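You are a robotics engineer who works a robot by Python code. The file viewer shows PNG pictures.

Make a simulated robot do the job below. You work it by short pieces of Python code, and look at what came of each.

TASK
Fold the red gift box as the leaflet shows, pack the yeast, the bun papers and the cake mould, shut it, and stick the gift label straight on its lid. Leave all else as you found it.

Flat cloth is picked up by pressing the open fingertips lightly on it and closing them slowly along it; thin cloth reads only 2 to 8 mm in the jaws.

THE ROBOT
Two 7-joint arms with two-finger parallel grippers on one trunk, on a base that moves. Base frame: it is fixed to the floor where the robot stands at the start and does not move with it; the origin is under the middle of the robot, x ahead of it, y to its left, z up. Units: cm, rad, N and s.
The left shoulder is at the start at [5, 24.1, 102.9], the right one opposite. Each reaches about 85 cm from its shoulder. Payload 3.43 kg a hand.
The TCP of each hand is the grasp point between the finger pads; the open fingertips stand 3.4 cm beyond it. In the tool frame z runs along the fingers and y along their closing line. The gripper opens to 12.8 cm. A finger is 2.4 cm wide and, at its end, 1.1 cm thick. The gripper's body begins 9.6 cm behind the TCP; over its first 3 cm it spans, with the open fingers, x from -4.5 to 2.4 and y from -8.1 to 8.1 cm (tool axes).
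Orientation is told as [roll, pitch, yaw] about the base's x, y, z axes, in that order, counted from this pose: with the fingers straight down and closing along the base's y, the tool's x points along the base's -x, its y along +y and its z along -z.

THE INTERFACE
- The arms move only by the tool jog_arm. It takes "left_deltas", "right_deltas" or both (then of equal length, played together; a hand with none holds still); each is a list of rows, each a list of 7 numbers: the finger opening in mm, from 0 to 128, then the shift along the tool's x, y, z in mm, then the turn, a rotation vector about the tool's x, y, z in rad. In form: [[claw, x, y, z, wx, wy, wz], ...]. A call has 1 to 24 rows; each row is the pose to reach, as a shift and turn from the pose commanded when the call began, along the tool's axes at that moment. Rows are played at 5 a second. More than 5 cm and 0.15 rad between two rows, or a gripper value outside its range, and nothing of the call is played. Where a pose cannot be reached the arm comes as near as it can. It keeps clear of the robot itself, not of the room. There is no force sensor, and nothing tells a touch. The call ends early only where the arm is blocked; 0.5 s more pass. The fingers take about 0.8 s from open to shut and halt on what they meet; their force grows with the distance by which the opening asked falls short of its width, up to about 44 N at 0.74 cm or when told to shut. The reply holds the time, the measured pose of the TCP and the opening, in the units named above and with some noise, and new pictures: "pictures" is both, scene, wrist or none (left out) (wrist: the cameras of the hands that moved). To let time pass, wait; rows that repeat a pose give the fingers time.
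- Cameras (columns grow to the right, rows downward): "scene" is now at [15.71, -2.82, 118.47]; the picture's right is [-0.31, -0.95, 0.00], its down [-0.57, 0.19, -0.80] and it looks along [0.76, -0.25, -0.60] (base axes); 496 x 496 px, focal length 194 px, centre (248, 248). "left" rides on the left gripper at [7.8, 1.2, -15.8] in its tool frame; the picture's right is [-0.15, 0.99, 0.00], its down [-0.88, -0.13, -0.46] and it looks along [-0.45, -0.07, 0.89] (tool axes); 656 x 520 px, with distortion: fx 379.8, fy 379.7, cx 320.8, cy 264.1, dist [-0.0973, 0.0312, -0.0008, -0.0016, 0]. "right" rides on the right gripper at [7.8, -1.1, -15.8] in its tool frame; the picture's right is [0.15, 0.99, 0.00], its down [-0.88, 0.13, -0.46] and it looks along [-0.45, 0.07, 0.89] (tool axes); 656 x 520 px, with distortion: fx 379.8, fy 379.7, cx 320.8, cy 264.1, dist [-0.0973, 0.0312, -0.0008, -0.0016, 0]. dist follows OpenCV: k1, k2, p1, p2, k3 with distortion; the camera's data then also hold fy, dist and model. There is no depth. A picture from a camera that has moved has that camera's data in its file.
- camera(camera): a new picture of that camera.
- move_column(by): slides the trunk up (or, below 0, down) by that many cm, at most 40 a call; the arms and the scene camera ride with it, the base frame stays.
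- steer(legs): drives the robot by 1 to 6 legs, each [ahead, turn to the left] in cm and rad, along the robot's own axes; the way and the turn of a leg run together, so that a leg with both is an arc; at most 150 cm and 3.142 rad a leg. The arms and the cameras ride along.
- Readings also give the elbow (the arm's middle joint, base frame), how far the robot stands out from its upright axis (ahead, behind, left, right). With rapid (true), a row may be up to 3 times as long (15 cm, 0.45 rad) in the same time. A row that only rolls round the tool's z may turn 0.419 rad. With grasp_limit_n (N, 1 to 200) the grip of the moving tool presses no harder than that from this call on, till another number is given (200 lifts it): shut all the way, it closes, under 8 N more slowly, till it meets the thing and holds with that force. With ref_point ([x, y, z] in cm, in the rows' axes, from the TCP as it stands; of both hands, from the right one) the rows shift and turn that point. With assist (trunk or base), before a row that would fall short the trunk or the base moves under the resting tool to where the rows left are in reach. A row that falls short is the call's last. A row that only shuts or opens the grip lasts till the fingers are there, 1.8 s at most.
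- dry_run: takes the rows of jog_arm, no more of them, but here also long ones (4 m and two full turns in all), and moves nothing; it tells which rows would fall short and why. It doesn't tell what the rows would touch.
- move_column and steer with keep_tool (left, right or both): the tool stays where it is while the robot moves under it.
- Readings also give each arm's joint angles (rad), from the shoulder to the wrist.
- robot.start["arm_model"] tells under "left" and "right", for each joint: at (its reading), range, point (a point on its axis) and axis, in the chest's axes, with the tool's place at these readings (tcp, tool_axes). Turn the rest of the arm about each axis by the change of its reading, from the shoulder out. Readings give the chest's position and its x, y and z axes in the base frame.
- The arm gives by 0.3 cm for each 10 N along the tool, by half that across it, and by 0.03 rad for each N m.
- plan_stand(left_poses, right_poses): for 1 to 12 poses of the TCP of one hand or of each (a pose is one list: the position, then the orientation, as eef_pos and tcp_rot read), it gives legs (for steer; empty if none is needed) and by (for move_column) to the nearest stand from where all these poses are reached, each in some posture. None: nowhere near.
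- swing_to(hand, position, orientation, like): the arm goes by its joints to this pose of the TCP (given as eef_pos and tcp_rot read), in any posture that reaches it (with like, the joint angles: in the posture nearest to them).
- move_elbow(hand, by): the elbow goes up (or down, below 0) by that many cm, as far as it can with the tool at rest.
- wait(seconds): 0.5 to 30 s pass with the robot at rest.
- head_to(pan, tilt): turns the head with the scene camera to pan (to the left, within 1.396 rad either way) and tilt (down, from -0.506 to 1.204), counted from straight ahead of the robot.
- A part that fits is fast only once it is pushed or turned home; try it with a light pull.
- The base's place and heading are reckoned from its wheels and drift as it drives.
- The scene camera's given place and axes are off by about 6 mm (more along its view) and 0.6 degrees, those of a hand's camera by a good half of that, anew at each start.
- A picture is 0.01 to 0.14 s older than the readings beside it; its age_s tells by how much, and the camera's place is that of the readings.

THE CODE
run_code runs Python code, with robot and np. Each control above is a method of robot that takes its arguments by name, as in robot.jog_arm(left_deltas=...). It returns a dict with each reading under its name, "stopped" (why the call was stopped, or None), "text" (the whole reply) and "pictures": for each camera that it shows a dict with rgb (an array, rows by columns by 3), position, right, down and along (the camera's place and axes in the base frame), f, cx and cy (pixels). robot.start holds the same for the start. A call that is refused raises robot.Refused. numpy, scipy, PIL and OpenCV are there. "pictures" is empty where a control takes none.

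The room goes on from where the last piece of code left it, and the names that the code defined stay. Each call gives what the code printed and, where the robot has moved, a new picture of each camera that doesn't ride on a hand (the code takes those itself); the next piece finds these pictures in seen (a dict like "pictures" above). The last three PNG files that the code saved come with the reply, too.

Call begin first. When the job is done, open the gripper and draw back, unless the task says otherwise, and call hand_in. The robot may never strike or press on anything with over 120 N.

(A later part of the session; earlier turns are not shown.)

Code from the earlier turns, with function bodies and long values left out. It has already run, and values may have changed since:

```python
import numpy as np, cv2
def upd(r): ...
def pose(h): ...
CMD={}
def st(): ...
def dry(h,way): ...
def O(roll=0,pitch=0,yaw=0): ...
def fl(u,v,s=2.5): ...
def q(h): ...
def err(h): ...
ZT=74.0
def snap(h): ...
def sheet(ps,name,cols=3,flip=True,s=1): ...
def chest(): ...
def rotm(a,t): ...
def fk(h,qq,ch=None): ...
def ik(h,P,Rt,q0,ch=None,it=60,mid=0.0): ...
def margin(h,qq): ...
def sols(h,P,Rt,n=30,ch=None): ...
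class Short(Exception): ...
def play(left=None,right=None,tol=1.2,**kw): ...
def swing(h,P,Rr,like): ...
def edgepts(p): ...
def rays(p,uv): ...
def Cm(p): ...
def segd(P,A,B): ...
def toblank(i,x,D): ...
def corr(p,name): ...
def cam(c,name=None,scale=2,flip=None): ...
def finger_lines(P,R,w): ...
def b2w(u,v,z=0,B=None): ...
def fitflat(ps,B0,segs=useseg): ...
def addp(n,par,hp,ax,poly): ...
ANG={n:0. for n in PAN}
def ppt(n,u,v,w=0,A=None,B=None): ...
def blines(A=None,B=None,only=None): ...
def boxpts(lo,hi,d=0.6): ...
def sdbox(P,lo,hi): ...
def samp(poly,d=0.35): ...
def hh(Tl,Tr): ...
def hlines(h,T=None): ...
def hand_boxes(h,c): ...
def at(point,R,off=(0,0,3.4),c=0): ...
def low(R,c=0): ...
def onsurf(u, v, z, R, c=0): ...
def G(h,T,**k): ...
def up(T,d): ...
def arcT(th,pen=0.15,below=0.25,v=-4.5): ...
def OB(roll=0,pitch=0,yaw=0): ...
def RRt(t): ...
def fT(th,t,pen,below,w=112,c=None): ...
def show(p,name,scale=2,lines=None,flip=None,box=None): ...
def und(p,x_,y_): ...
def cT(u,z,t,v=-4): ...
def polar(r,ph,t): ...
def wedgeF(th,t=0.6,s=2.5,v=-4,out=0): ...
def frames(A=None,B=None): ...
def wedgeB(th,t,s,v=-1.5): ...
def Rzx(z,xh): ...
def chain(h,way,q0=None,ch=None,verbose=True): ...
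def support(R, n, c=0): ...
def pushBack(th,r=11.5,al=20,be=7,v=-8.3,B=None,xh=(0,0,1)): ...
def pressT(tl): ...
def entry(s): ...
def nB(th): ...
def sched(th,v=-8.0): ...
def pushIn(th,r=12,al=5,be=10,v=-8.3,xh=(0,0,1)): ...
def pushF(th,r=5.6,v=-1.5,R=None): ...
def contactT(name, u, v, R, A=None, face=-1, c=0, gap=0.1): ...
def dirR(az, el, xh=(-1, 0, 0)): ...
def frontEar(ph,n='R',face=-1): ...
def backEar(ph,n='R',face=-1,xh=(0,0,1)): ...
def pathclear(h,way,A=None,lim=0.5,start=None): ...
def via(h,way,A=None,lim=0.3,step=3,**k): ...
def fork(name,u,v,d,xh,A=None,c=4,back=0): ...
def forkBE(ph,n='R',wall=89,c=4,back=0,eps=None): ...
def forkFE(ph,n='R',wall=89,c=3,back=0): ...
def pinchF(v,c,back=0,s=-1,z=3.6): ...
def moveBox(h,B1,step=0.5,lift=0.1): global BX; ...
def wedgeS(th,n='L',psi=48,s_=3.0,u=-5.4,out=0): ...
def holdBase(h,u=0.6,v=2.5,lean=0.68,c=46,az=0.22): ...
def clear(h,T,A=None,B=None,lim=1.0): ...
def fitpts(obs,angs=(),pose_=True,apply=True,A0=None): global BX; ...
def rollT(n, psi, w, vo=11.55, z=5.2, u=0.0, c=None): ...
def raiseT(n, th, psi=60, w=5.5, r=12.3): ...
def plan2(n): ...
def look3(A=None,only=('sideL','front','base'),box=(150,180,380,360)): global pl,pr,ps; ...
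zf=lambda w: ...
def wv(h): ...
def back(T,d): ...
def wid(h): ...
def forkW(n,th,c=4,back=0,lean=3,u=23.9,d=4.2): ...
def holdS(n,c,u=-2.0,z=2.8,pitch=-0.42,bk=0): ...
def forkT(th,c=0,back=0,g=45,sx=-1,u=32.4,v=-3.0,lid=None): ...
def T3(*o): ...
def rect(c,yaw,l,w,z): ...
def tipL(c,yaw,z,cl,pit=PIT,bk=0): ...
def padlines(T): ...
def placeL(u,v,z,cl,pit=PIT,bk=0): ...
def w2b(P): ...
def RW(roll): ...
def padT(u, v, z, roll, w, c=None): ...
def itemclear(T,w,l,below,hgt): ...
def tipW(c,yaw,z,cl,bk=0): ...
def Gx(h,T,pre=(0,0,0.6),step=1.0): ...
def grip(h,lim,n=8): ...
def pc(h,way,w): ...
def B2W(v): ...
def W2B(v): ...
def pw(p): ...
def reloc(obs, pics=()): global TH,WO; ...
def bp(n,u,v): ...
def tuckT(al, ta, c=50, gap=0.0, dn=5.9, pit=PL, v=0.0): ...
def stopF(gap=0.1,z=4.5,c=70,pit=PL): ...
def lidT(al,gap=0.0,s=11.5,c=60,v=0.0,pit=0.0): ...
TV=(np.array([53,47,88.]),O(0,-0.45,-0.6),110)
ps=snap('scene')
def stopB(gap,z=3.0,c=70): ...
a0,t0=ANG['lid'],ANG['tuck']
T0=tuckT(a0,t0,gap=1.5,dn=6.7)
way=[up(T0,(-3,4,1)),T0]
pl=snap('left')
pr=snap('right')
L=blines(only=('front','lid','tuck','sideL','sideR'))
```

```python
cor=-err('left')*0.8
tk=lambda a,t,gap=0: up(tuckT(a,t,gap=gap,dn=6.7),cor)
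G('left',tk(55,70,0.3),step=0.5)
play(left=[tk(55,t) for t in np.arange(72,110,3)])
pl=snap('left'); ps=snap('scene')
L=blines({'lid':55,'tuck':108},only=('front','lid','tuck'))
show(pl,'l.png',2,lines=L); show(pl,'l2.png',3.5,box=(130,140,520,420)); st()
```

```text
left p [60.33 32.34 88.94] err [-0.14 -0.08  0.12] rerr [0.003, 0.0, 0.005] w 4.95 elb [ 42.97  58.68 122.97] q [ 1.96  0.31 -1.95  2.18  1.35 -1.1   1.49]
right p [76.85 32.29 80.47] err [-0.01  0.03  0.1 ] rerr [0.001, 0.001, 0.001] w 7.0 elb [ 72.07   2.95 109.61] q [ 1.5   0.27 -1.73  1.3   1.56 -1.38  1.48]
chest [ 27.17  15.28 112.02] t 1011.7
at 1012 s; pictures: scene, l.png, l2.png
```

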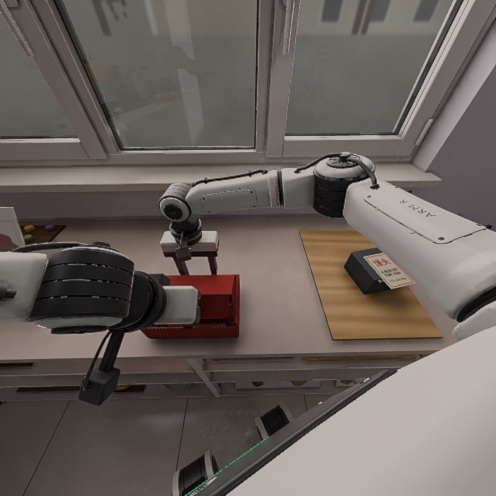

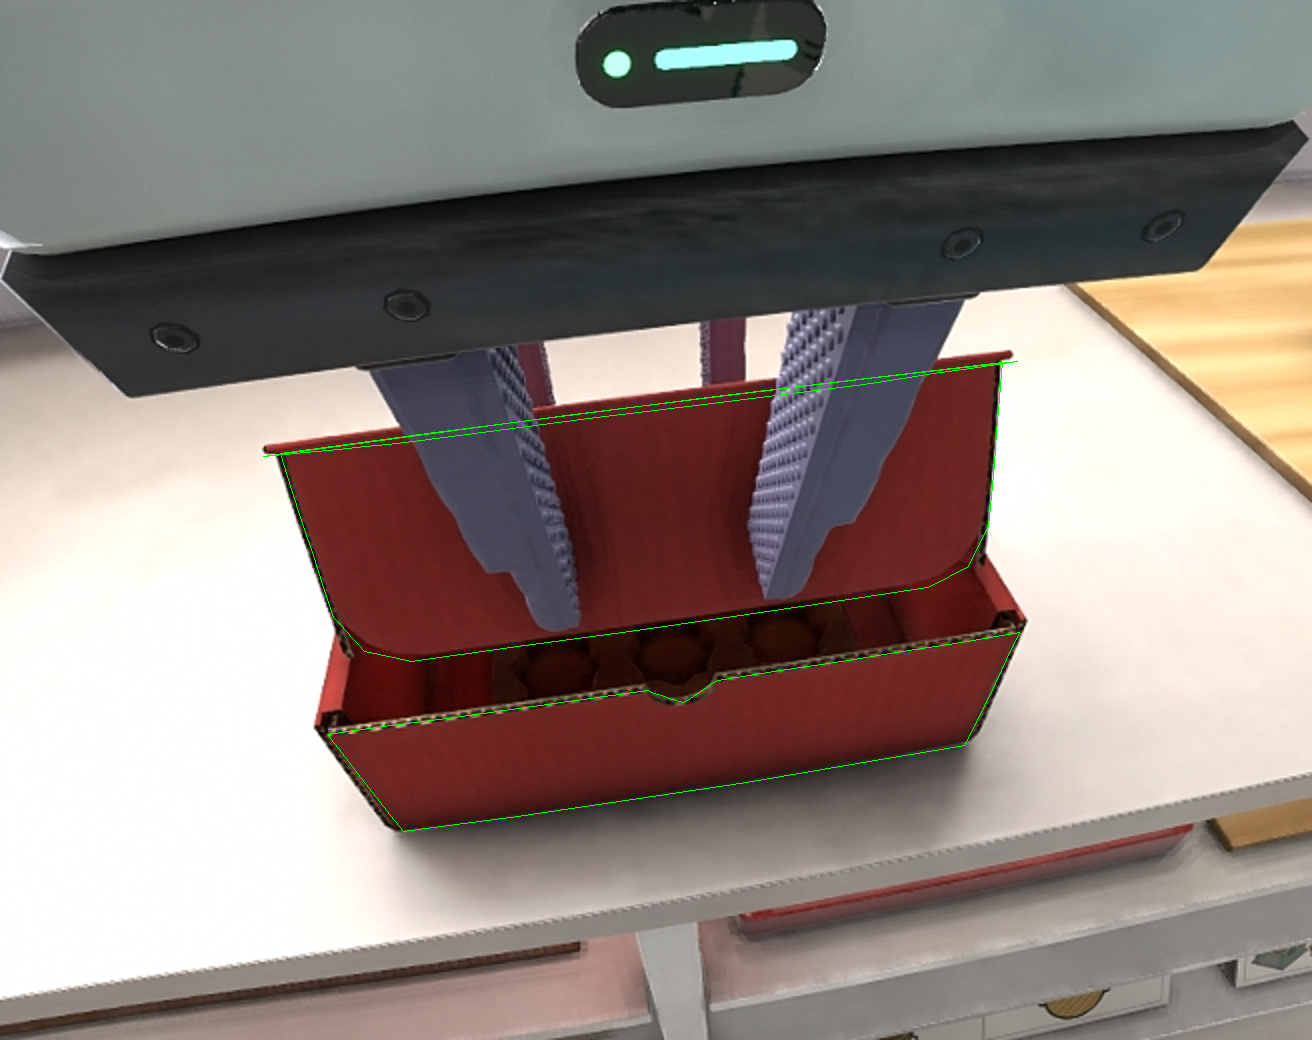

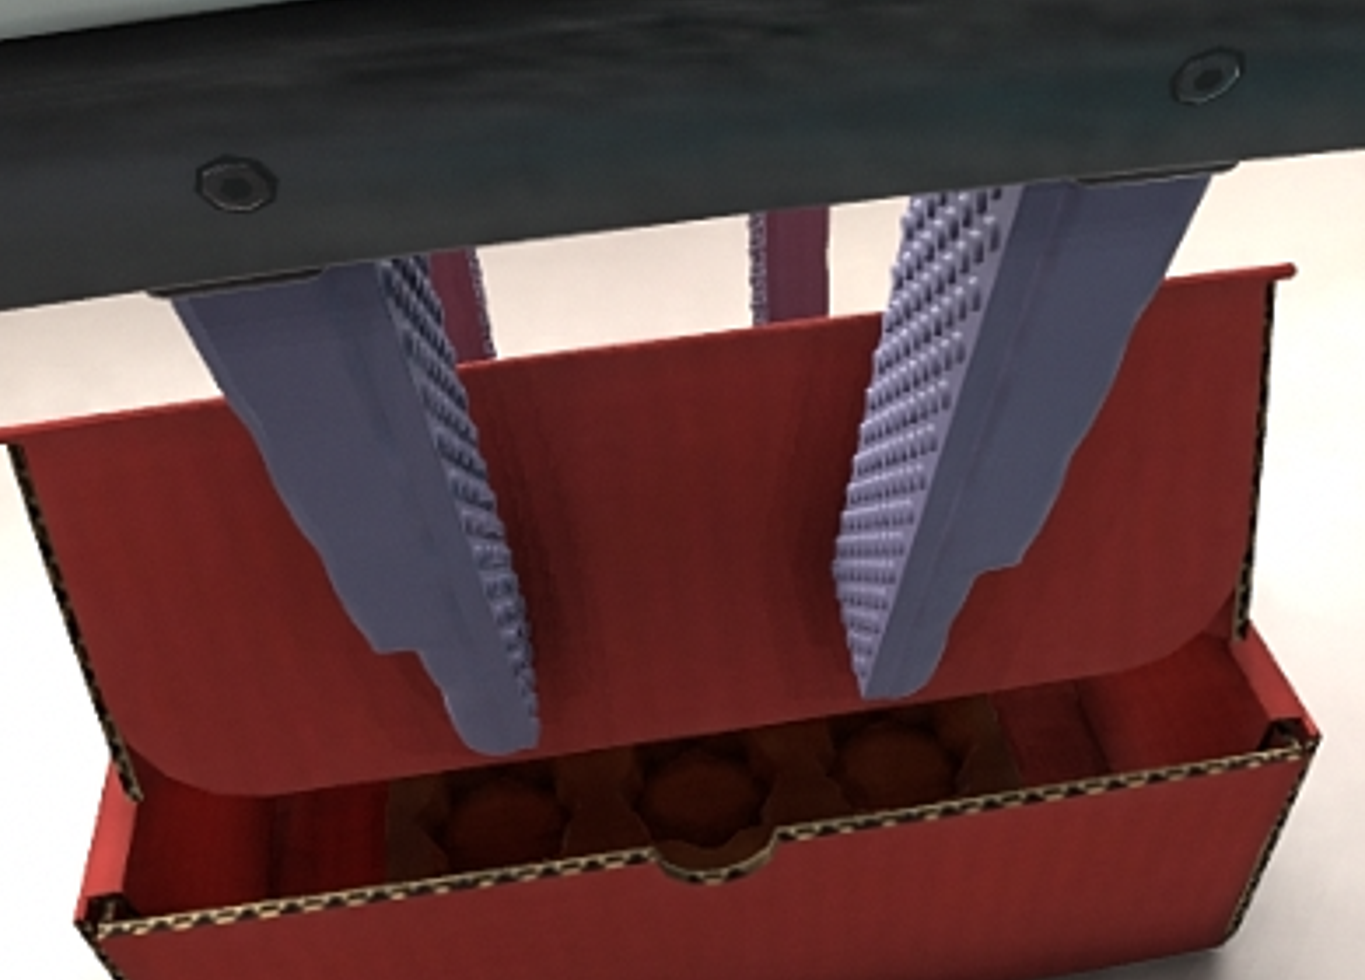

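```python
play(left=[tk(a,108-(a-55)/13*1.0) for a in np.arange(56,69.5,1.2)])
pl=snap('left')
L=blines({'lid':69,'tuck':107},only=('front','lid','tuck'))
show(pl,'l.png',2,lines=L); show(pl,'l2.png',3.5,box=(110,120,540,400)); st()
```

```text
left p [59.73 32.37 85.53] err [-0.02 -0.05 -0.01] rerr [0.003, -0.002, 0.005] w 4.95 elb [ 44.28  58.21 121.06] q [ 1.9   0.29 -2.02  2.2   1.23 -1.07  1.57]
right p [76.83 32.31 80.47] err [-0.02  0.05  0.1 ] rerr [0.003, 0.001, 0.001] w 7.0 elb [ 71.93   2.93 109.92] q [ 1.5   0.27 -1.73  1.3   1.55 -1.38  1.48]
chest [ 27.18  15.28 112.06] t 1015.0
at 1015 s; pictures: scene, l.png, l2.png
```

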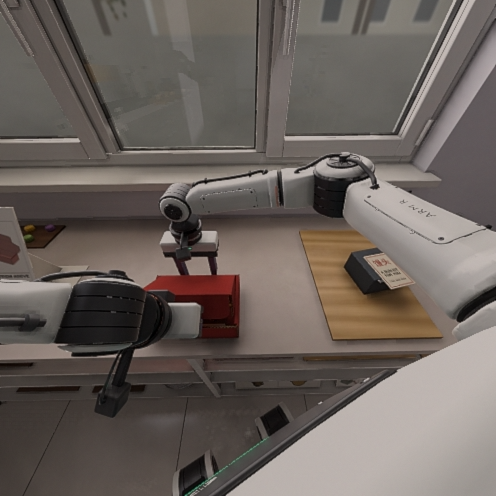

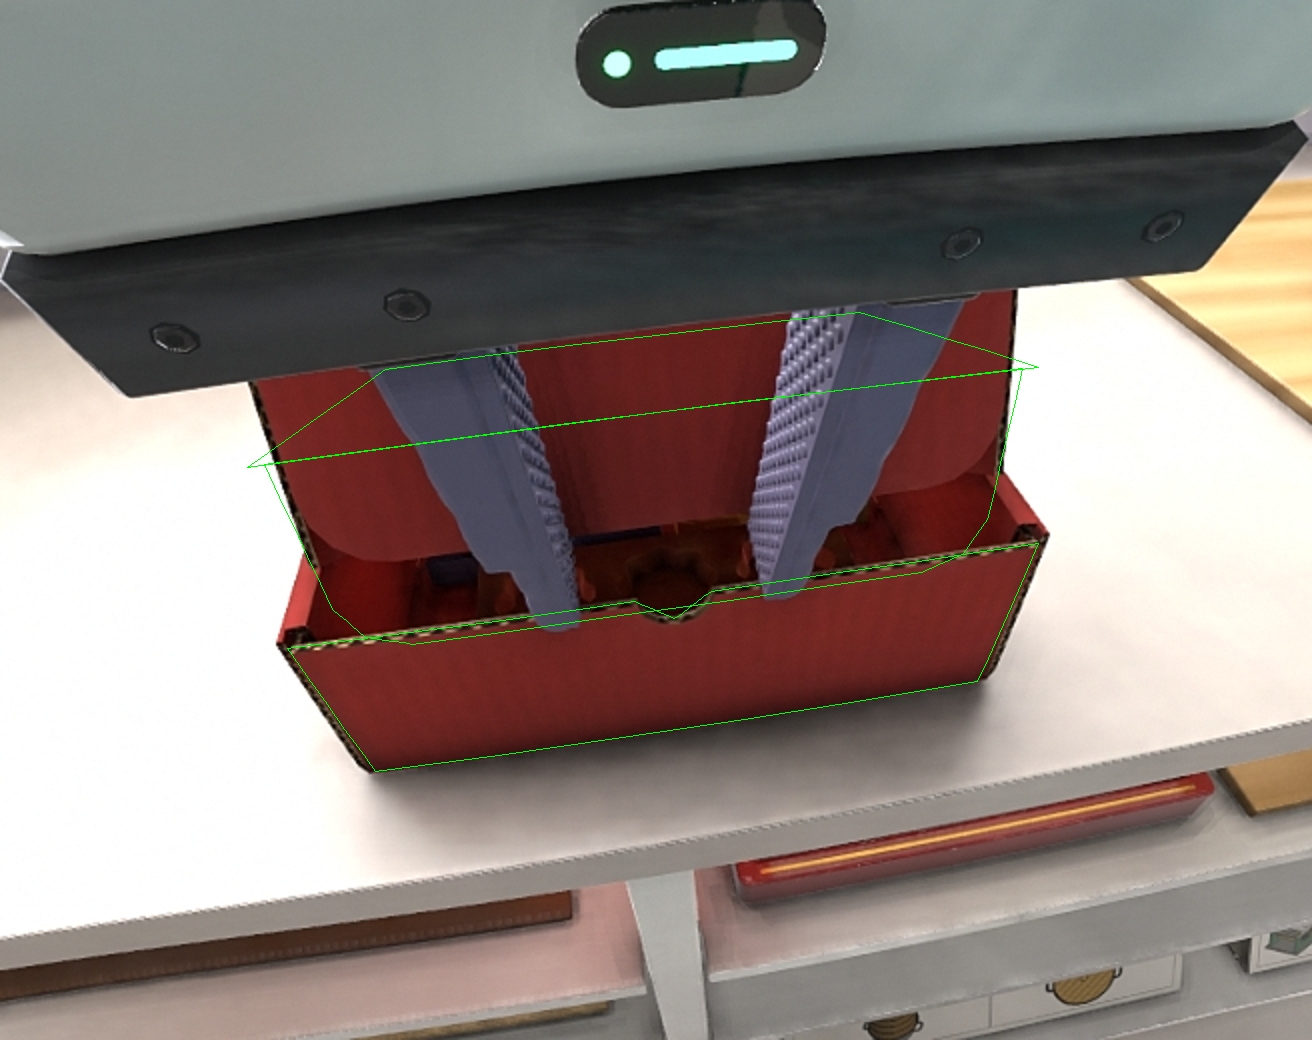

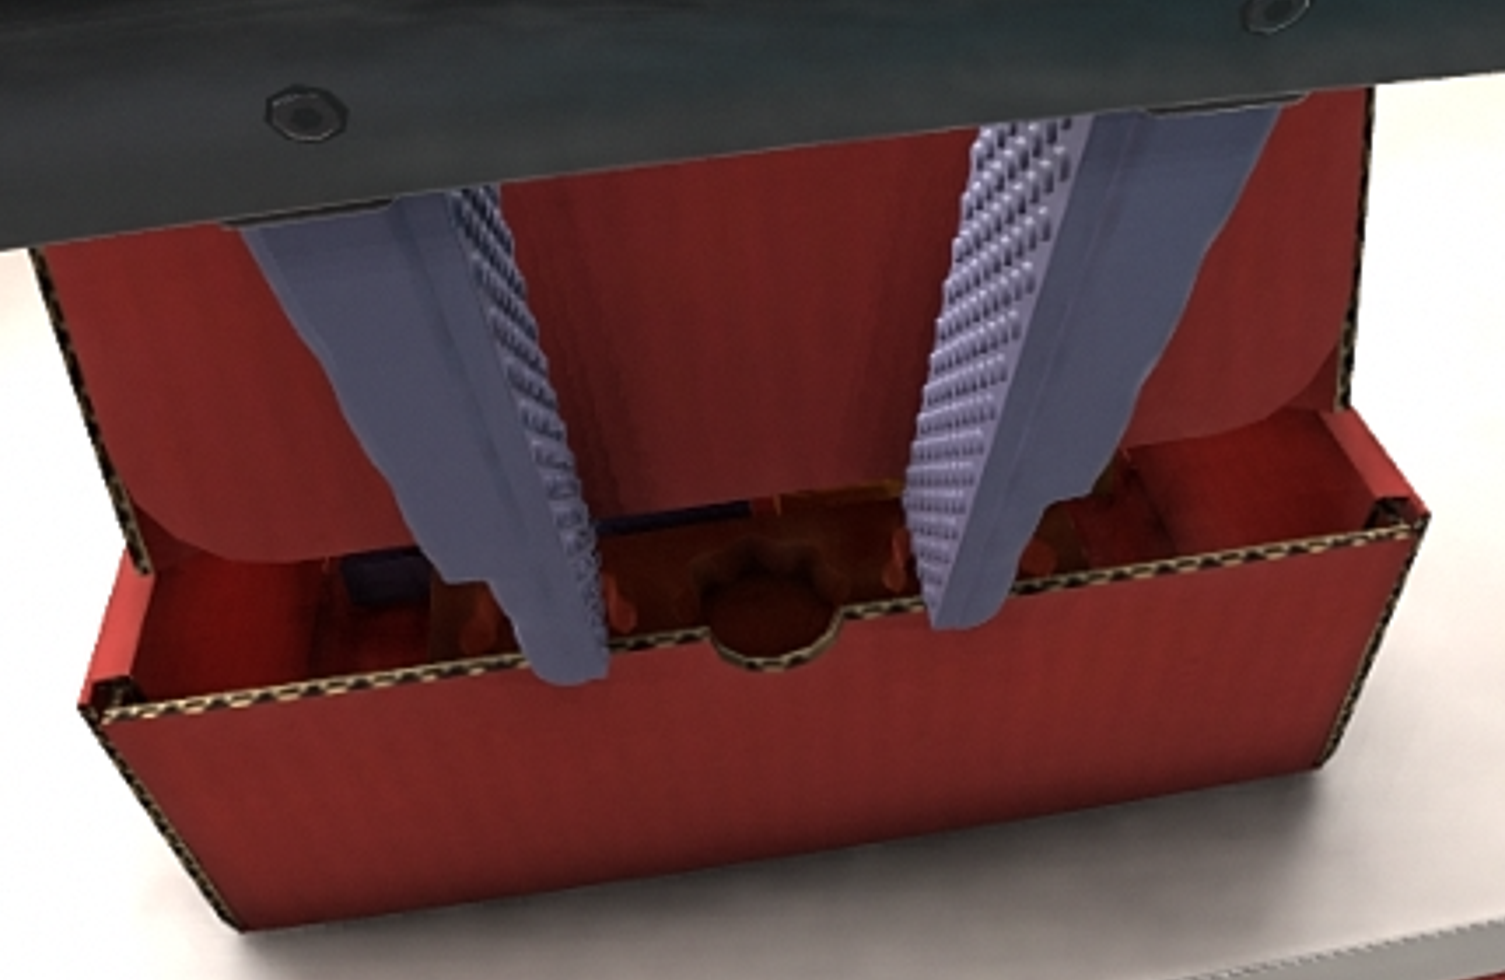

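```python
for pit in (0,0.15,0.25):
    print(pit,[hh(CMD['left'],lidT(a,s=10,pit=pit)) for a in (55,65,72)],ik('right',*lidT(55,s=10,pit=pit)[:2],q('right'),mid=0.1)[:2])
G('right',stopB(0.8),step=0.4)
pl=snap('left'); show(pl,'l.png',2,lines=blines({'lid':55,'tuck':108},only=('front','lid','tuck')),box=(110,120,540,400))
```

```text
0 [(1.41, 'wrist', 'cam'), (0.2, 'wrist', 'cam'), (-0.55, 'wrist', 'cam')] (array([ 1.73,  0.29, -1.66,  1.61,  1.71, -1.52,  1.8 ]), np.float64(0.0018242130678883934))
0.15 [(4.43, 'wrist', 'cam'), (3.05, 'wrist', 'cam'), (2.23, 'wrist', 'cam')] (array([ 1.67,  0.3 , -1.62,  1.49,  1.81, -1.55,  1.67]), np.float64(0.001302945903793516))
0.25 [(6.43, 'wrist', 'cam'), (5.05, 'wrist', 'cam'), (4.22, 'wrist', 'cam')] (array([ 1.63,  0.3 , -1.6 ,  1.39,  1.88, -1.58,  1.59]), np.float64(0.0009299661644664945))
at 1016 s; pictures: scene, l.png
```

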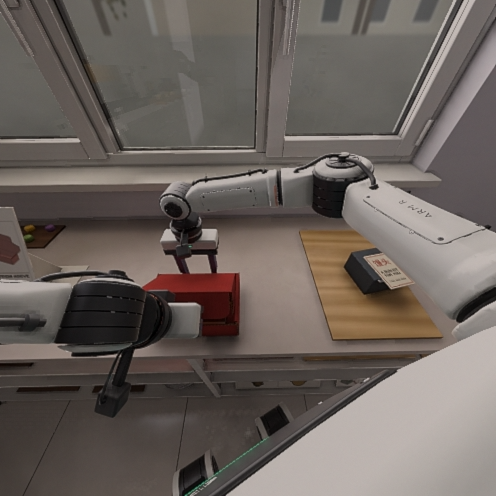

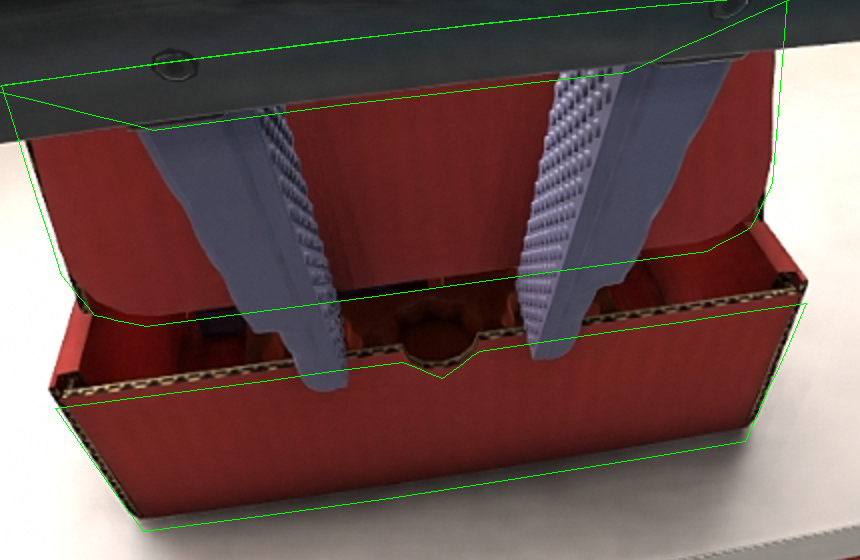

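```python
fitpts([(pl,'front',-14.7,11.05,58,392),(pl,'front',-14.7,-11.05,797,287),(pl,'front',-14.7,1.1,401,348),(pl,'front',-14.7,-1.1,477,337),(pl,'base',-7.1,11.35,136,517),(pl,'base',-7.1,-11.35,751,427),(pl,'tuck',35.85,8,150,317),(pl,'tuck',35.85,-8,685,245)],['front','tuck'],A0={'lid':55,'tuck':106})
def rimT(dz,uc=-6.45,pit=0.28,c=50):
    # end face over the front rim; dz = gap to the rim
    zc=7.7+(uc+7.3)*np.tan(pit)+dz
    return at(b2w(uc,0,zc),OB(0,-pit,0),(-1.2,0,3.4),c)
print(pose('left')[0],rimT(0.5)[0], w2b(pose('right')[0]))
G('left',up(rimT(0.7),cor*0),step=0.3,rstep=0.02); e=err('left'); print(e)
G('left',up(rimT(-0.25),-e),step=0.2)
st()
pl=snap('left'); show(pl,'l.png',2,lines=blines(only=('front','lid','tuck')),box=(110,100,540,400))
```

```text
B [68.741, 32.25, 0.006] {'front': 88.2, 'tuck': 109.1} res [0.03 0.1  0.07 0.08 0.13 0.21 0.16 0.44]
[59.73 32.37 85.54] [60.2  32.2  85.38] [8.74 0.05 6.57]
[ 0.03 -0.17  0.05]
left p [60.21 32.19 84.93] err [ 0.04 -0.19  0.35] rerr [-0.001, -0.001, 0.004] w 4.95 elb [ 44.73  58.03 120.18] q [ 1.87  0.27 -2.01  2.11  1.34 -1.07  1.46]
right p [77.5  32.34 80.58] err [-0.06  0.07  0.18] rerr [0.002, 0.0, 0.0] w 7.0 elb [ 72.46   3.19 109.7 ] q [ 1.5   0.27 -1.73  1.27  1.56 -1.38  1.46]
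chest [ 27.15  15.28 112.08] t 1019.0
at 1020 s; pictures: scene, l.png
```

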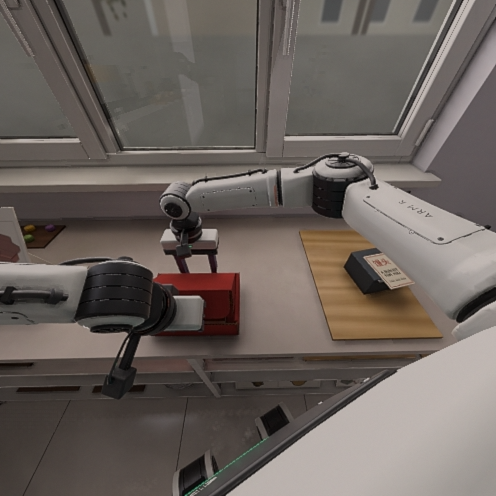

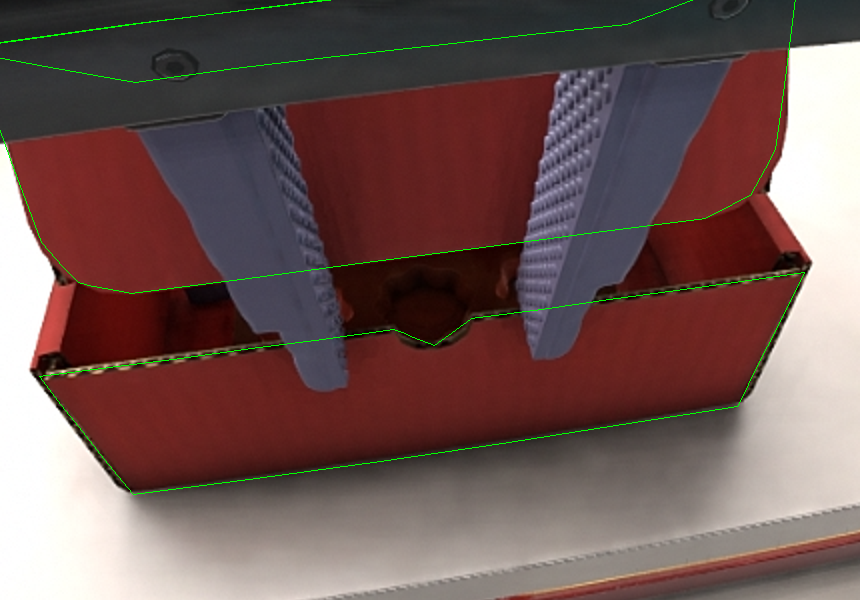

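```python
G('right',up(CMD['right'],(1.2,0,0)),step=0.3)
pl2=snap('left'); show(pl2,'l.png',2,lines=blines(only=('front','lid','tuck')),box=(110,100,540,400)); st()
T0=lidT(55,gap=1.2,s=8,pit=0.2)
way=[up(CMD['right'],(0.5,0,10)),up(T0,(1,0,1)),T0]
print(pathclear('right',way,None),[hh(CMD['left'],lidT(a,s=8,pit=0.2)) for a in (55,65,72)])
```

```text
left p [60.2  32.17 84.93] err [ 0.03 -0.2   0.35] rerr [-0.001, -0.003, 0.004] w 4.95 elb [ 44.73  58.03 120.18] q [ 1.87  0.27 -2.01  2.11  1.34 -1.07  1.46]
right p [78.66 32.26 80.46] err [-0.1  -0.01  0.06] rerr [0.002, 0.0, 0.001] w 7.0 elb [ 72.32   3.31 109.71] q [ 1.5   0.26 -1.72  1.23  1.56 -1.38  1.41]
chest [ 27.14  15.28 112.06] t 1021.5
((1.2, 'lid', 'f+', 2), (6.34, 'wrist', 'cam', 2)) [(5.41, 'wrist', 'cam'), (4.39, 'wrist', 'cam'), (3.76, 'wrist', 'cam')]
at 1022 s; pictures: scene, l.png
```

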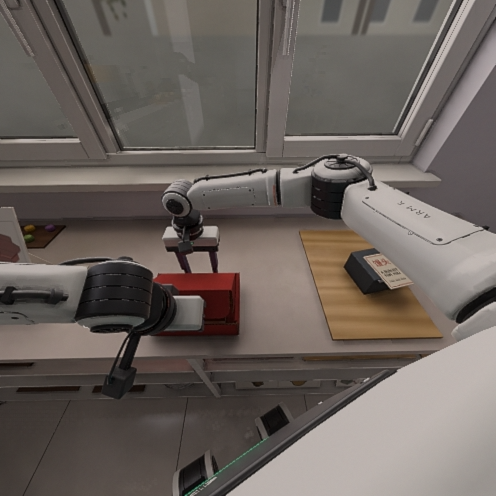

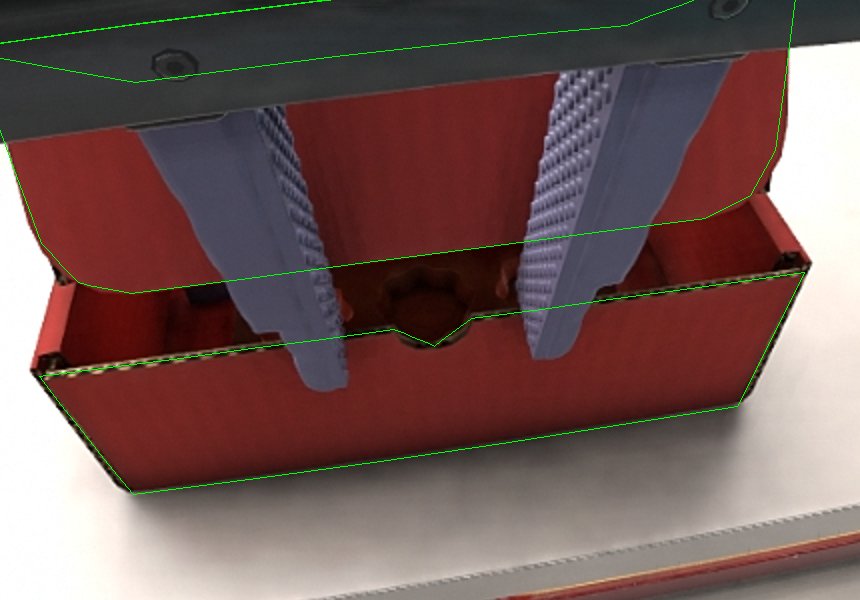

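```python
via('right',way)
e=err('right'); print(e)
lt=lambda a,gap=0: up(lidT(a,gap=gap,s=8,pit=0.2),-e)
G('right',lt(55,0.2),step=0.5)
play(right=[lt(a) for a in np.arange(55,63,1.2)])
pl=snap('left'); show(pl,'l0.png',2,lines=blines({'lid':62},only=('front','lid','tuck')),box=(110,100,540,400)); st()
```

```text
[-0.06 -0.24 -0.03]
left p [60.08 32.18 84.72] err [-0.09 -0.19  0.14] rerr [0.001, 0.001, 0.0] w 4.95 elb [ 44.73  58.03 120.18] q [ 1.87  0.27 -2.01  2.11  1.34 -1.07  1.46]
right p [70.86 32.52 89.01] err [-0.03  0.01  0.21] rerr [0.001, 0.0, 0.002] w 6.04 elb [ 72.34   2.67 112.57] q [ 1.58  0.29 -1.59  1.38  1.78 -1.57  1.53]
chest [ 27.14  15.34 112.29] t 1028.1
at 1028 s; pictures: scene, l0.png
```

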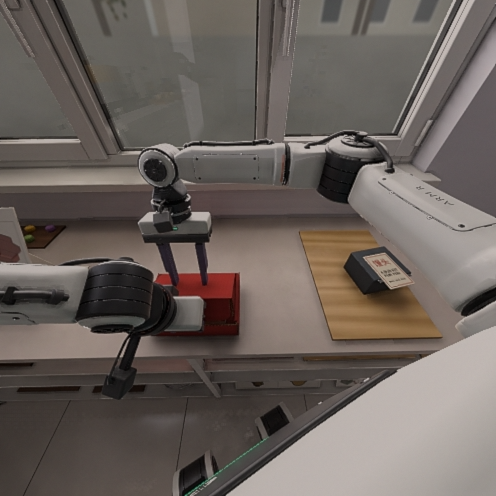

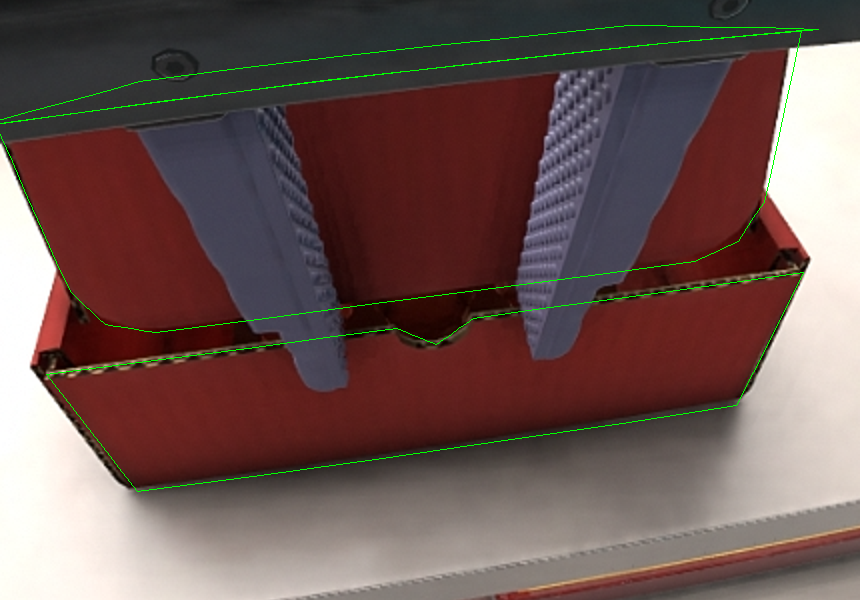

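```python
play(right=[lt(a) for a in np.arange(63,73,1.2)])
pl=snap('left'); show(pl,'l0.png',2,lines=blines({'lid':72,'tuck':106},only=('front','lid','tuck')),box=(110,100,540,400))
G('left',up(CMD['left'],(-0.3,0,0.7)),step=0.3)
G('left',up(CMD['left'],(-2.5,0,0.5)),step=0.5)
pl=snap('left'); show(pl,'l.png',2,lines=blines({'lid':72,'tuck':102},only=('front','lid','tuck')),box=(110,100,540,400)); st()
```

```text
left p [57.38 32.49 85.89] err [0.01 0.12 0.11] rerr [0.002, 0.0, 0.004] w 4.95 elb [ 43.82  58.42 121.56] q [ 1.91  0.3  -2.    2.22  1.33 -1.09  1.53]
right p [70.27 32.45 87.66] err [-0.03 -0.05  0.19] rerr [0.003, -0.002, -0.001] w 6.02 elb [ 72.68   2.72 112.24] q [ 1.57  0.3  -1.62  1.41  1.78 -1.52  1.54]
chest [ 27.21  15.37 112.34] t 1033.8
at 1034 s; pictures: scene, l0.png, l.png
```

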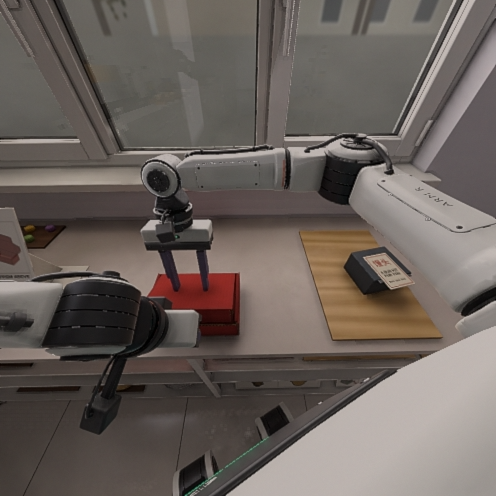

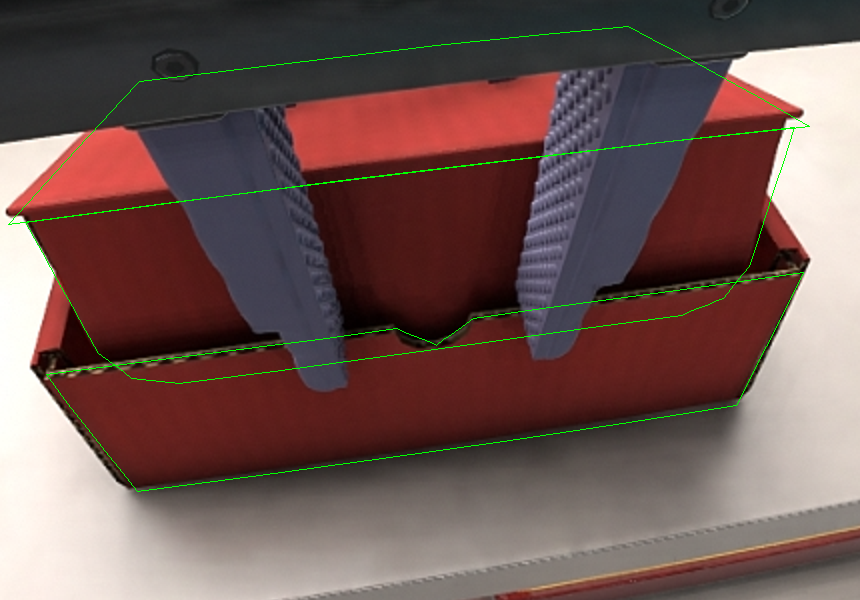

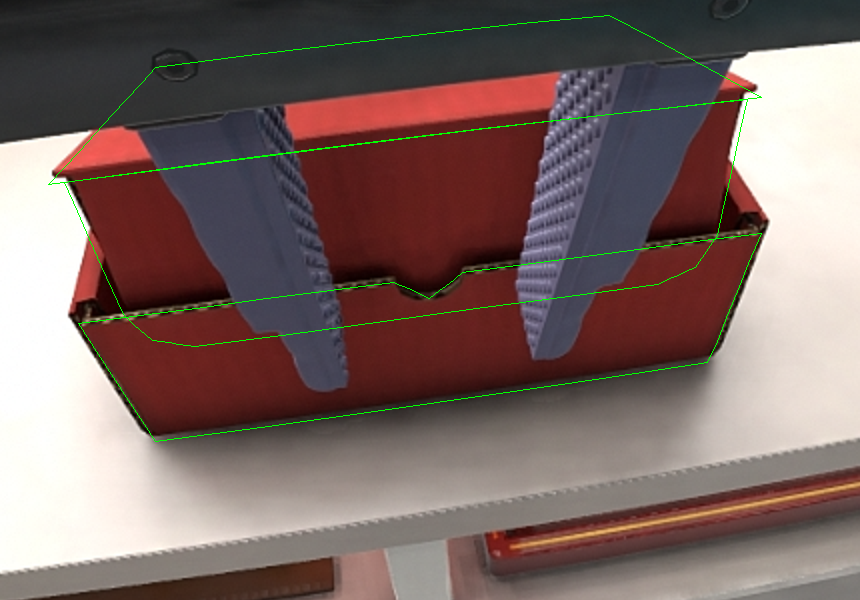

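```python
TV=(np.array([53,47,88.]),O(0,-0.5,-0.6),110)
via('left',[up(CMD['left'],(-2,3,0.5)),TV],A={'lid':72,'tuck':102})
play(right=[lt(a) for a in np.arange(73,84,1.5)])
G('right',lt(83,1.2),step=0.5)
pl=snap('left'); show(pl,'l0.png',3,lines=blines({'lid':83,'tuck':97},only=('front','lid','sideL')),box=(170,90,520,360))
lt2=lambda a,gap=0: up(lidT(a,gap=gap,s=12,pit=0.05),-e)
G('right',lt2(80,1.0),step=1.0)
play(right=[lt2(a) for a in np.arange(78,90.6,1.0)])
print(err('right'),pose('right')[0]-lidT(90,s=12,pit=0.05)[0])
pl=snap('left'); show(pl,'l.png',3,lines=blines({'lid':90.8,'tuck':90},only=('front','lid','sideL')),box=(170,90,520,360)); st()
```

```text
[ 0.02 -0.04  0.07] [0.08 0.2  0.1 ]
left p [52.76 46.83 88.17] err [-0.24 -0.17  0.17] rerr [-0.001, 0.005, 0.001] w 11.03 elb [ 19.76  70.07 116.16] q [ 1.96  1.22 -2.14  2.37  1.47 -0.84  0.1 ]
right p [65.4  32.48 85.46] err [0.02 0.   0.07] rerr [0.002, -0.001, 0.0] w 5.99 elb [ 72.32   2.84 112.28] q [ 1.57  0.28 -1.68  1.66  1.61 -1.45  1.83]
chest [ 27.16  15.33 112.41] t 1044.5
at 1045 s; pictures: scene, l0.png, l.png
```

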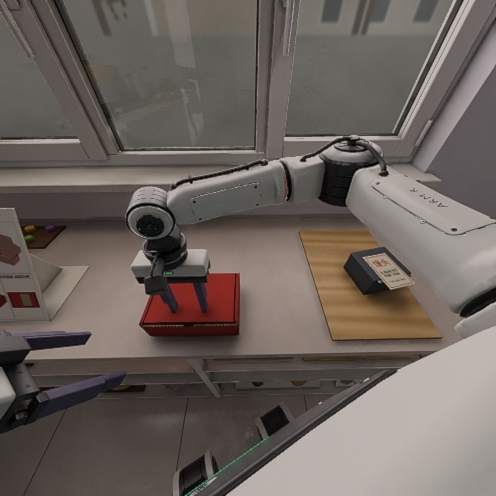

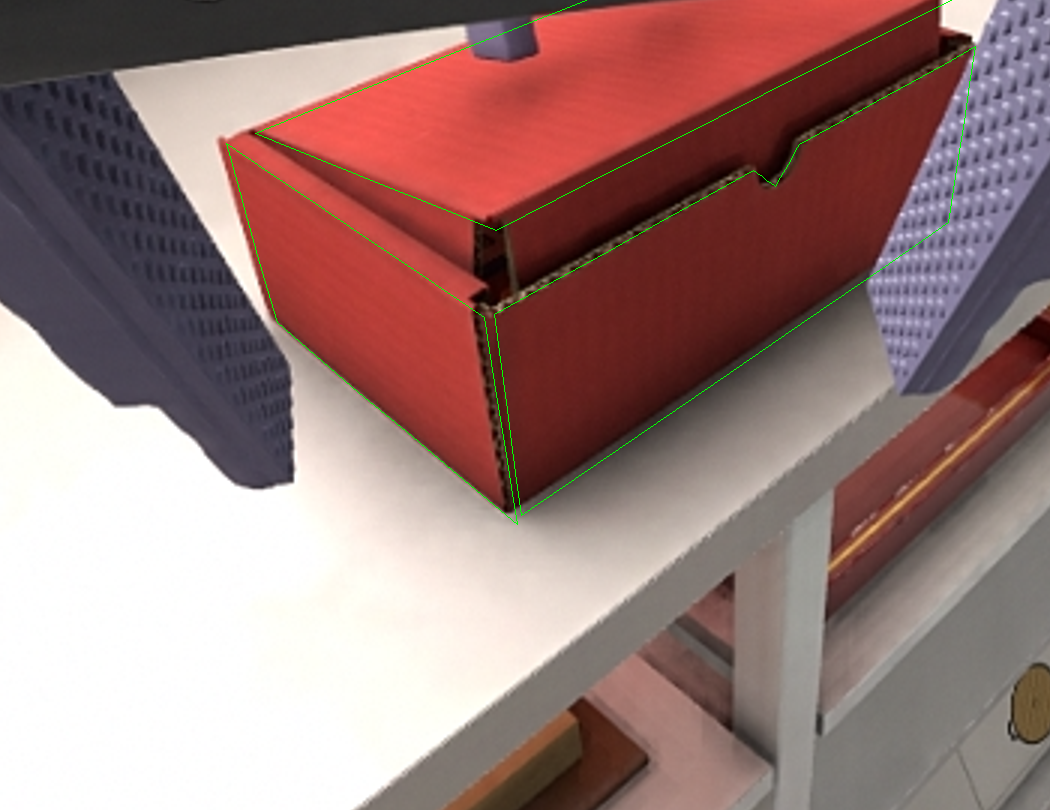

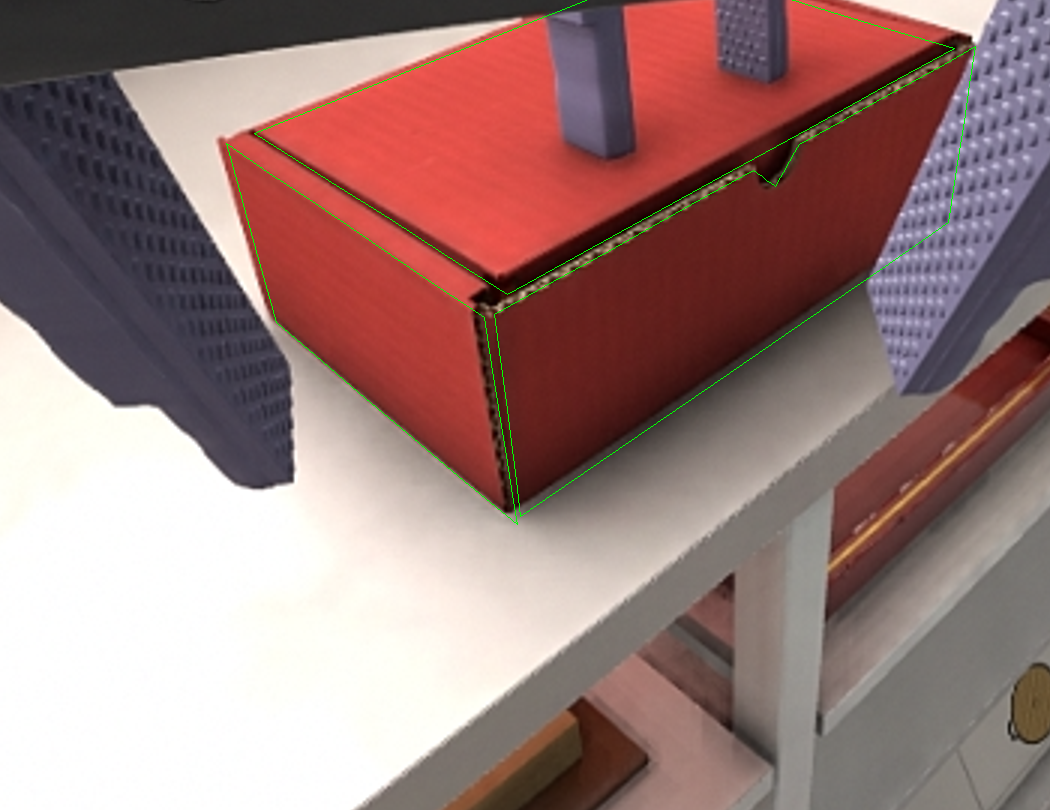

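```python
for a in (91,92,92.8):
    G('right',lt2(a),step=0.2); print(a,err('right'),round(pose('right')[0][2]-3.4-ZT,2))
pl=snap('left'); show(pl,'l0.png',3,box=(170,90,520,360))
G('right',lt2(90,2.5),step=0.4)
upd(robot.wait(seconds=3))
pl=snap('left'); show(pl,'l.png',3,box=(170,90,520,360)); st()
```

```text
91 [-0.   -0.04  0.03] 7.81
92 [-0.03 -0.02  0.04] 7.61
92.8 [-0.17 -0.03  0.2 ] 7.61
left p [52.76 46.83 88.17] err [-0.24 -0.17  0.17] rerr [-0.001, 0.005, 0.001] w 11.03 elb [ 19.76  70.07 116.16] q [ 1.96  1.22 -2.14  2.37  1.47 -0.84  0.1 ]
right p [65.36 32.42 88.02] err [-0.06 -0.05  0.13] rerr [0.004, -0.002, -0.0] w 6.0 elb [ 72.57   2.86 113.14] q [ 1.61  0.28 -1.64  1.67  1.65 -1.49  1.83]
chest [ 27.17  15.33 112.41] t 1052.8
at 1053 s; pictures: scene, l0.png, l.png
```

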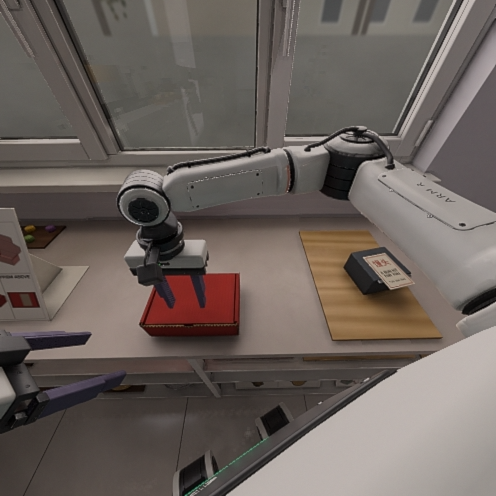

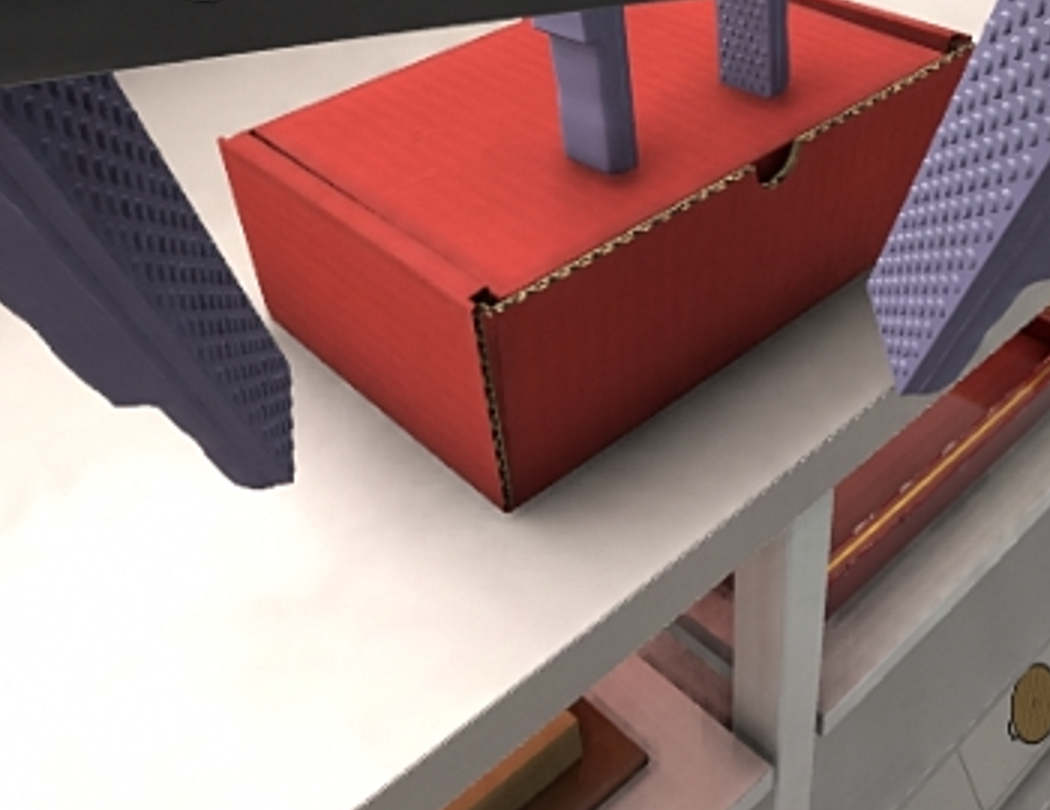

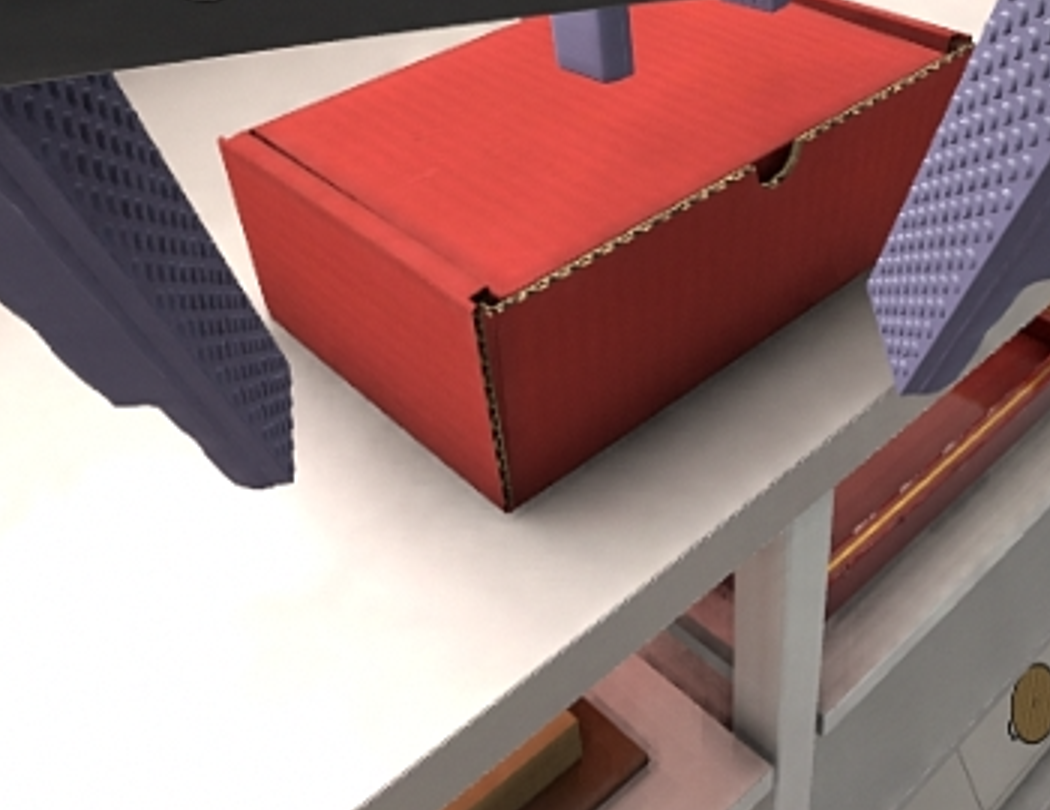

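```python
ANG.update(lid=92.0,tuck=88.0)
G('right',up(CMD['right'],(3,-8,8)))
TV2=(np.array([61,76,86.5]),O(0,-0.62,0.0),128)
way=[(np.array([55,62,90.]),O(0,-0.55,-0.2),128),TV2]
print(pathclear('left',way,None)); via('left',way)
lf=snap('left'); show(lf,'l.png',2); st()
```

```text
((9, None), (20.9, 'f-', 'f+', 0))
left p [60.82 75.99 86.45] err [-0.18 -0.01 -0.05] rerr [-0.005, -0.002, 0.001] w 12.53 elb [ 18.71  69.94 113.63] q [ 1.76  1.26 -2.03  1.59  1.75 -0.68 -0.21]
right p [68.13 24.62 95.66] err [-0.29  0.14 -0.23] rerr [0.004, -0.002, -0.0] w 6.0 elb [ 72.91  -5.19 117.33] q [ 1.75  0.54 -1.57  1.84  1.79 -1.61  1.75]
chest [ 27.29  15.26 112.42] t 1057.8
at 1058 s; pictures: scene, l.png
```

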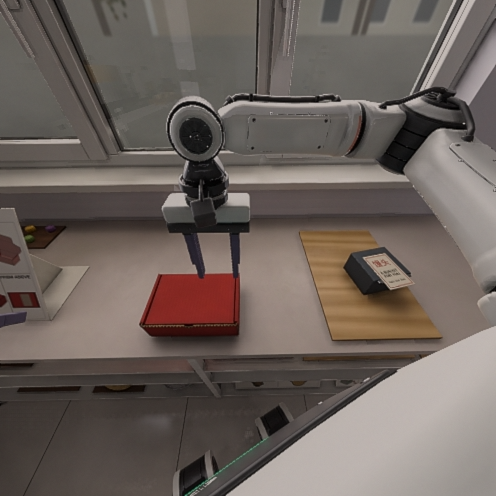

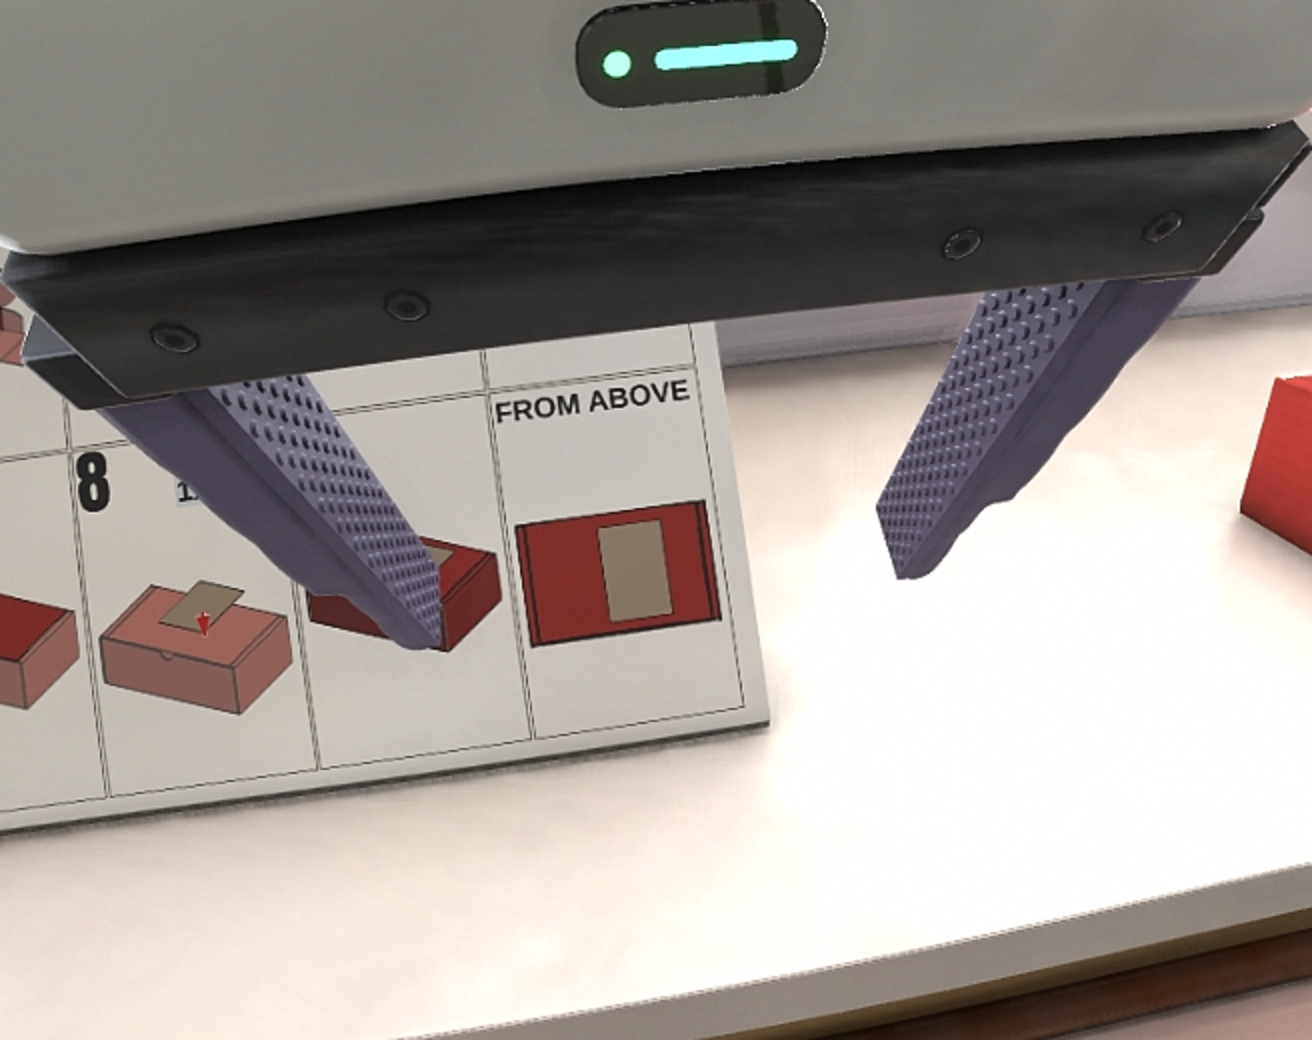

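```python
T=(np.array([63,82,84.5]),O(0,-0.72,0.1),128)
print(pathclear('left',[T],None)); via('left',[T])
lf2=snap('left'); show(lf2,'l.png',5,box=(190,190,470,360)); show(lf,'l0.png',8,box=(245,238,375,335))
```

```text
((0.21, 'leaf1', 'f-', 0), (39.32, 'body', 'body', 0))
NOT CLEAR ((0.21, 'leaf1', 'f-', 0), (39.32, 'body', 'body', 0))
Traceback (most recent call last):
  File "code198", line 2, in <module>
    print(pathclear('left',[T],None)); via('left',[T])
                                       ~~~^^^^^^^^^^^^
  File "code82", line 15, in via
    if pc[0][0]<lim or pc[1][0]<1.5: print('NOT CLEAR',pc); raise Short()
                                                            ^^^^^^^^^^^^^
Short
at 1058 s; pictures: none, as the robot has not moved
```

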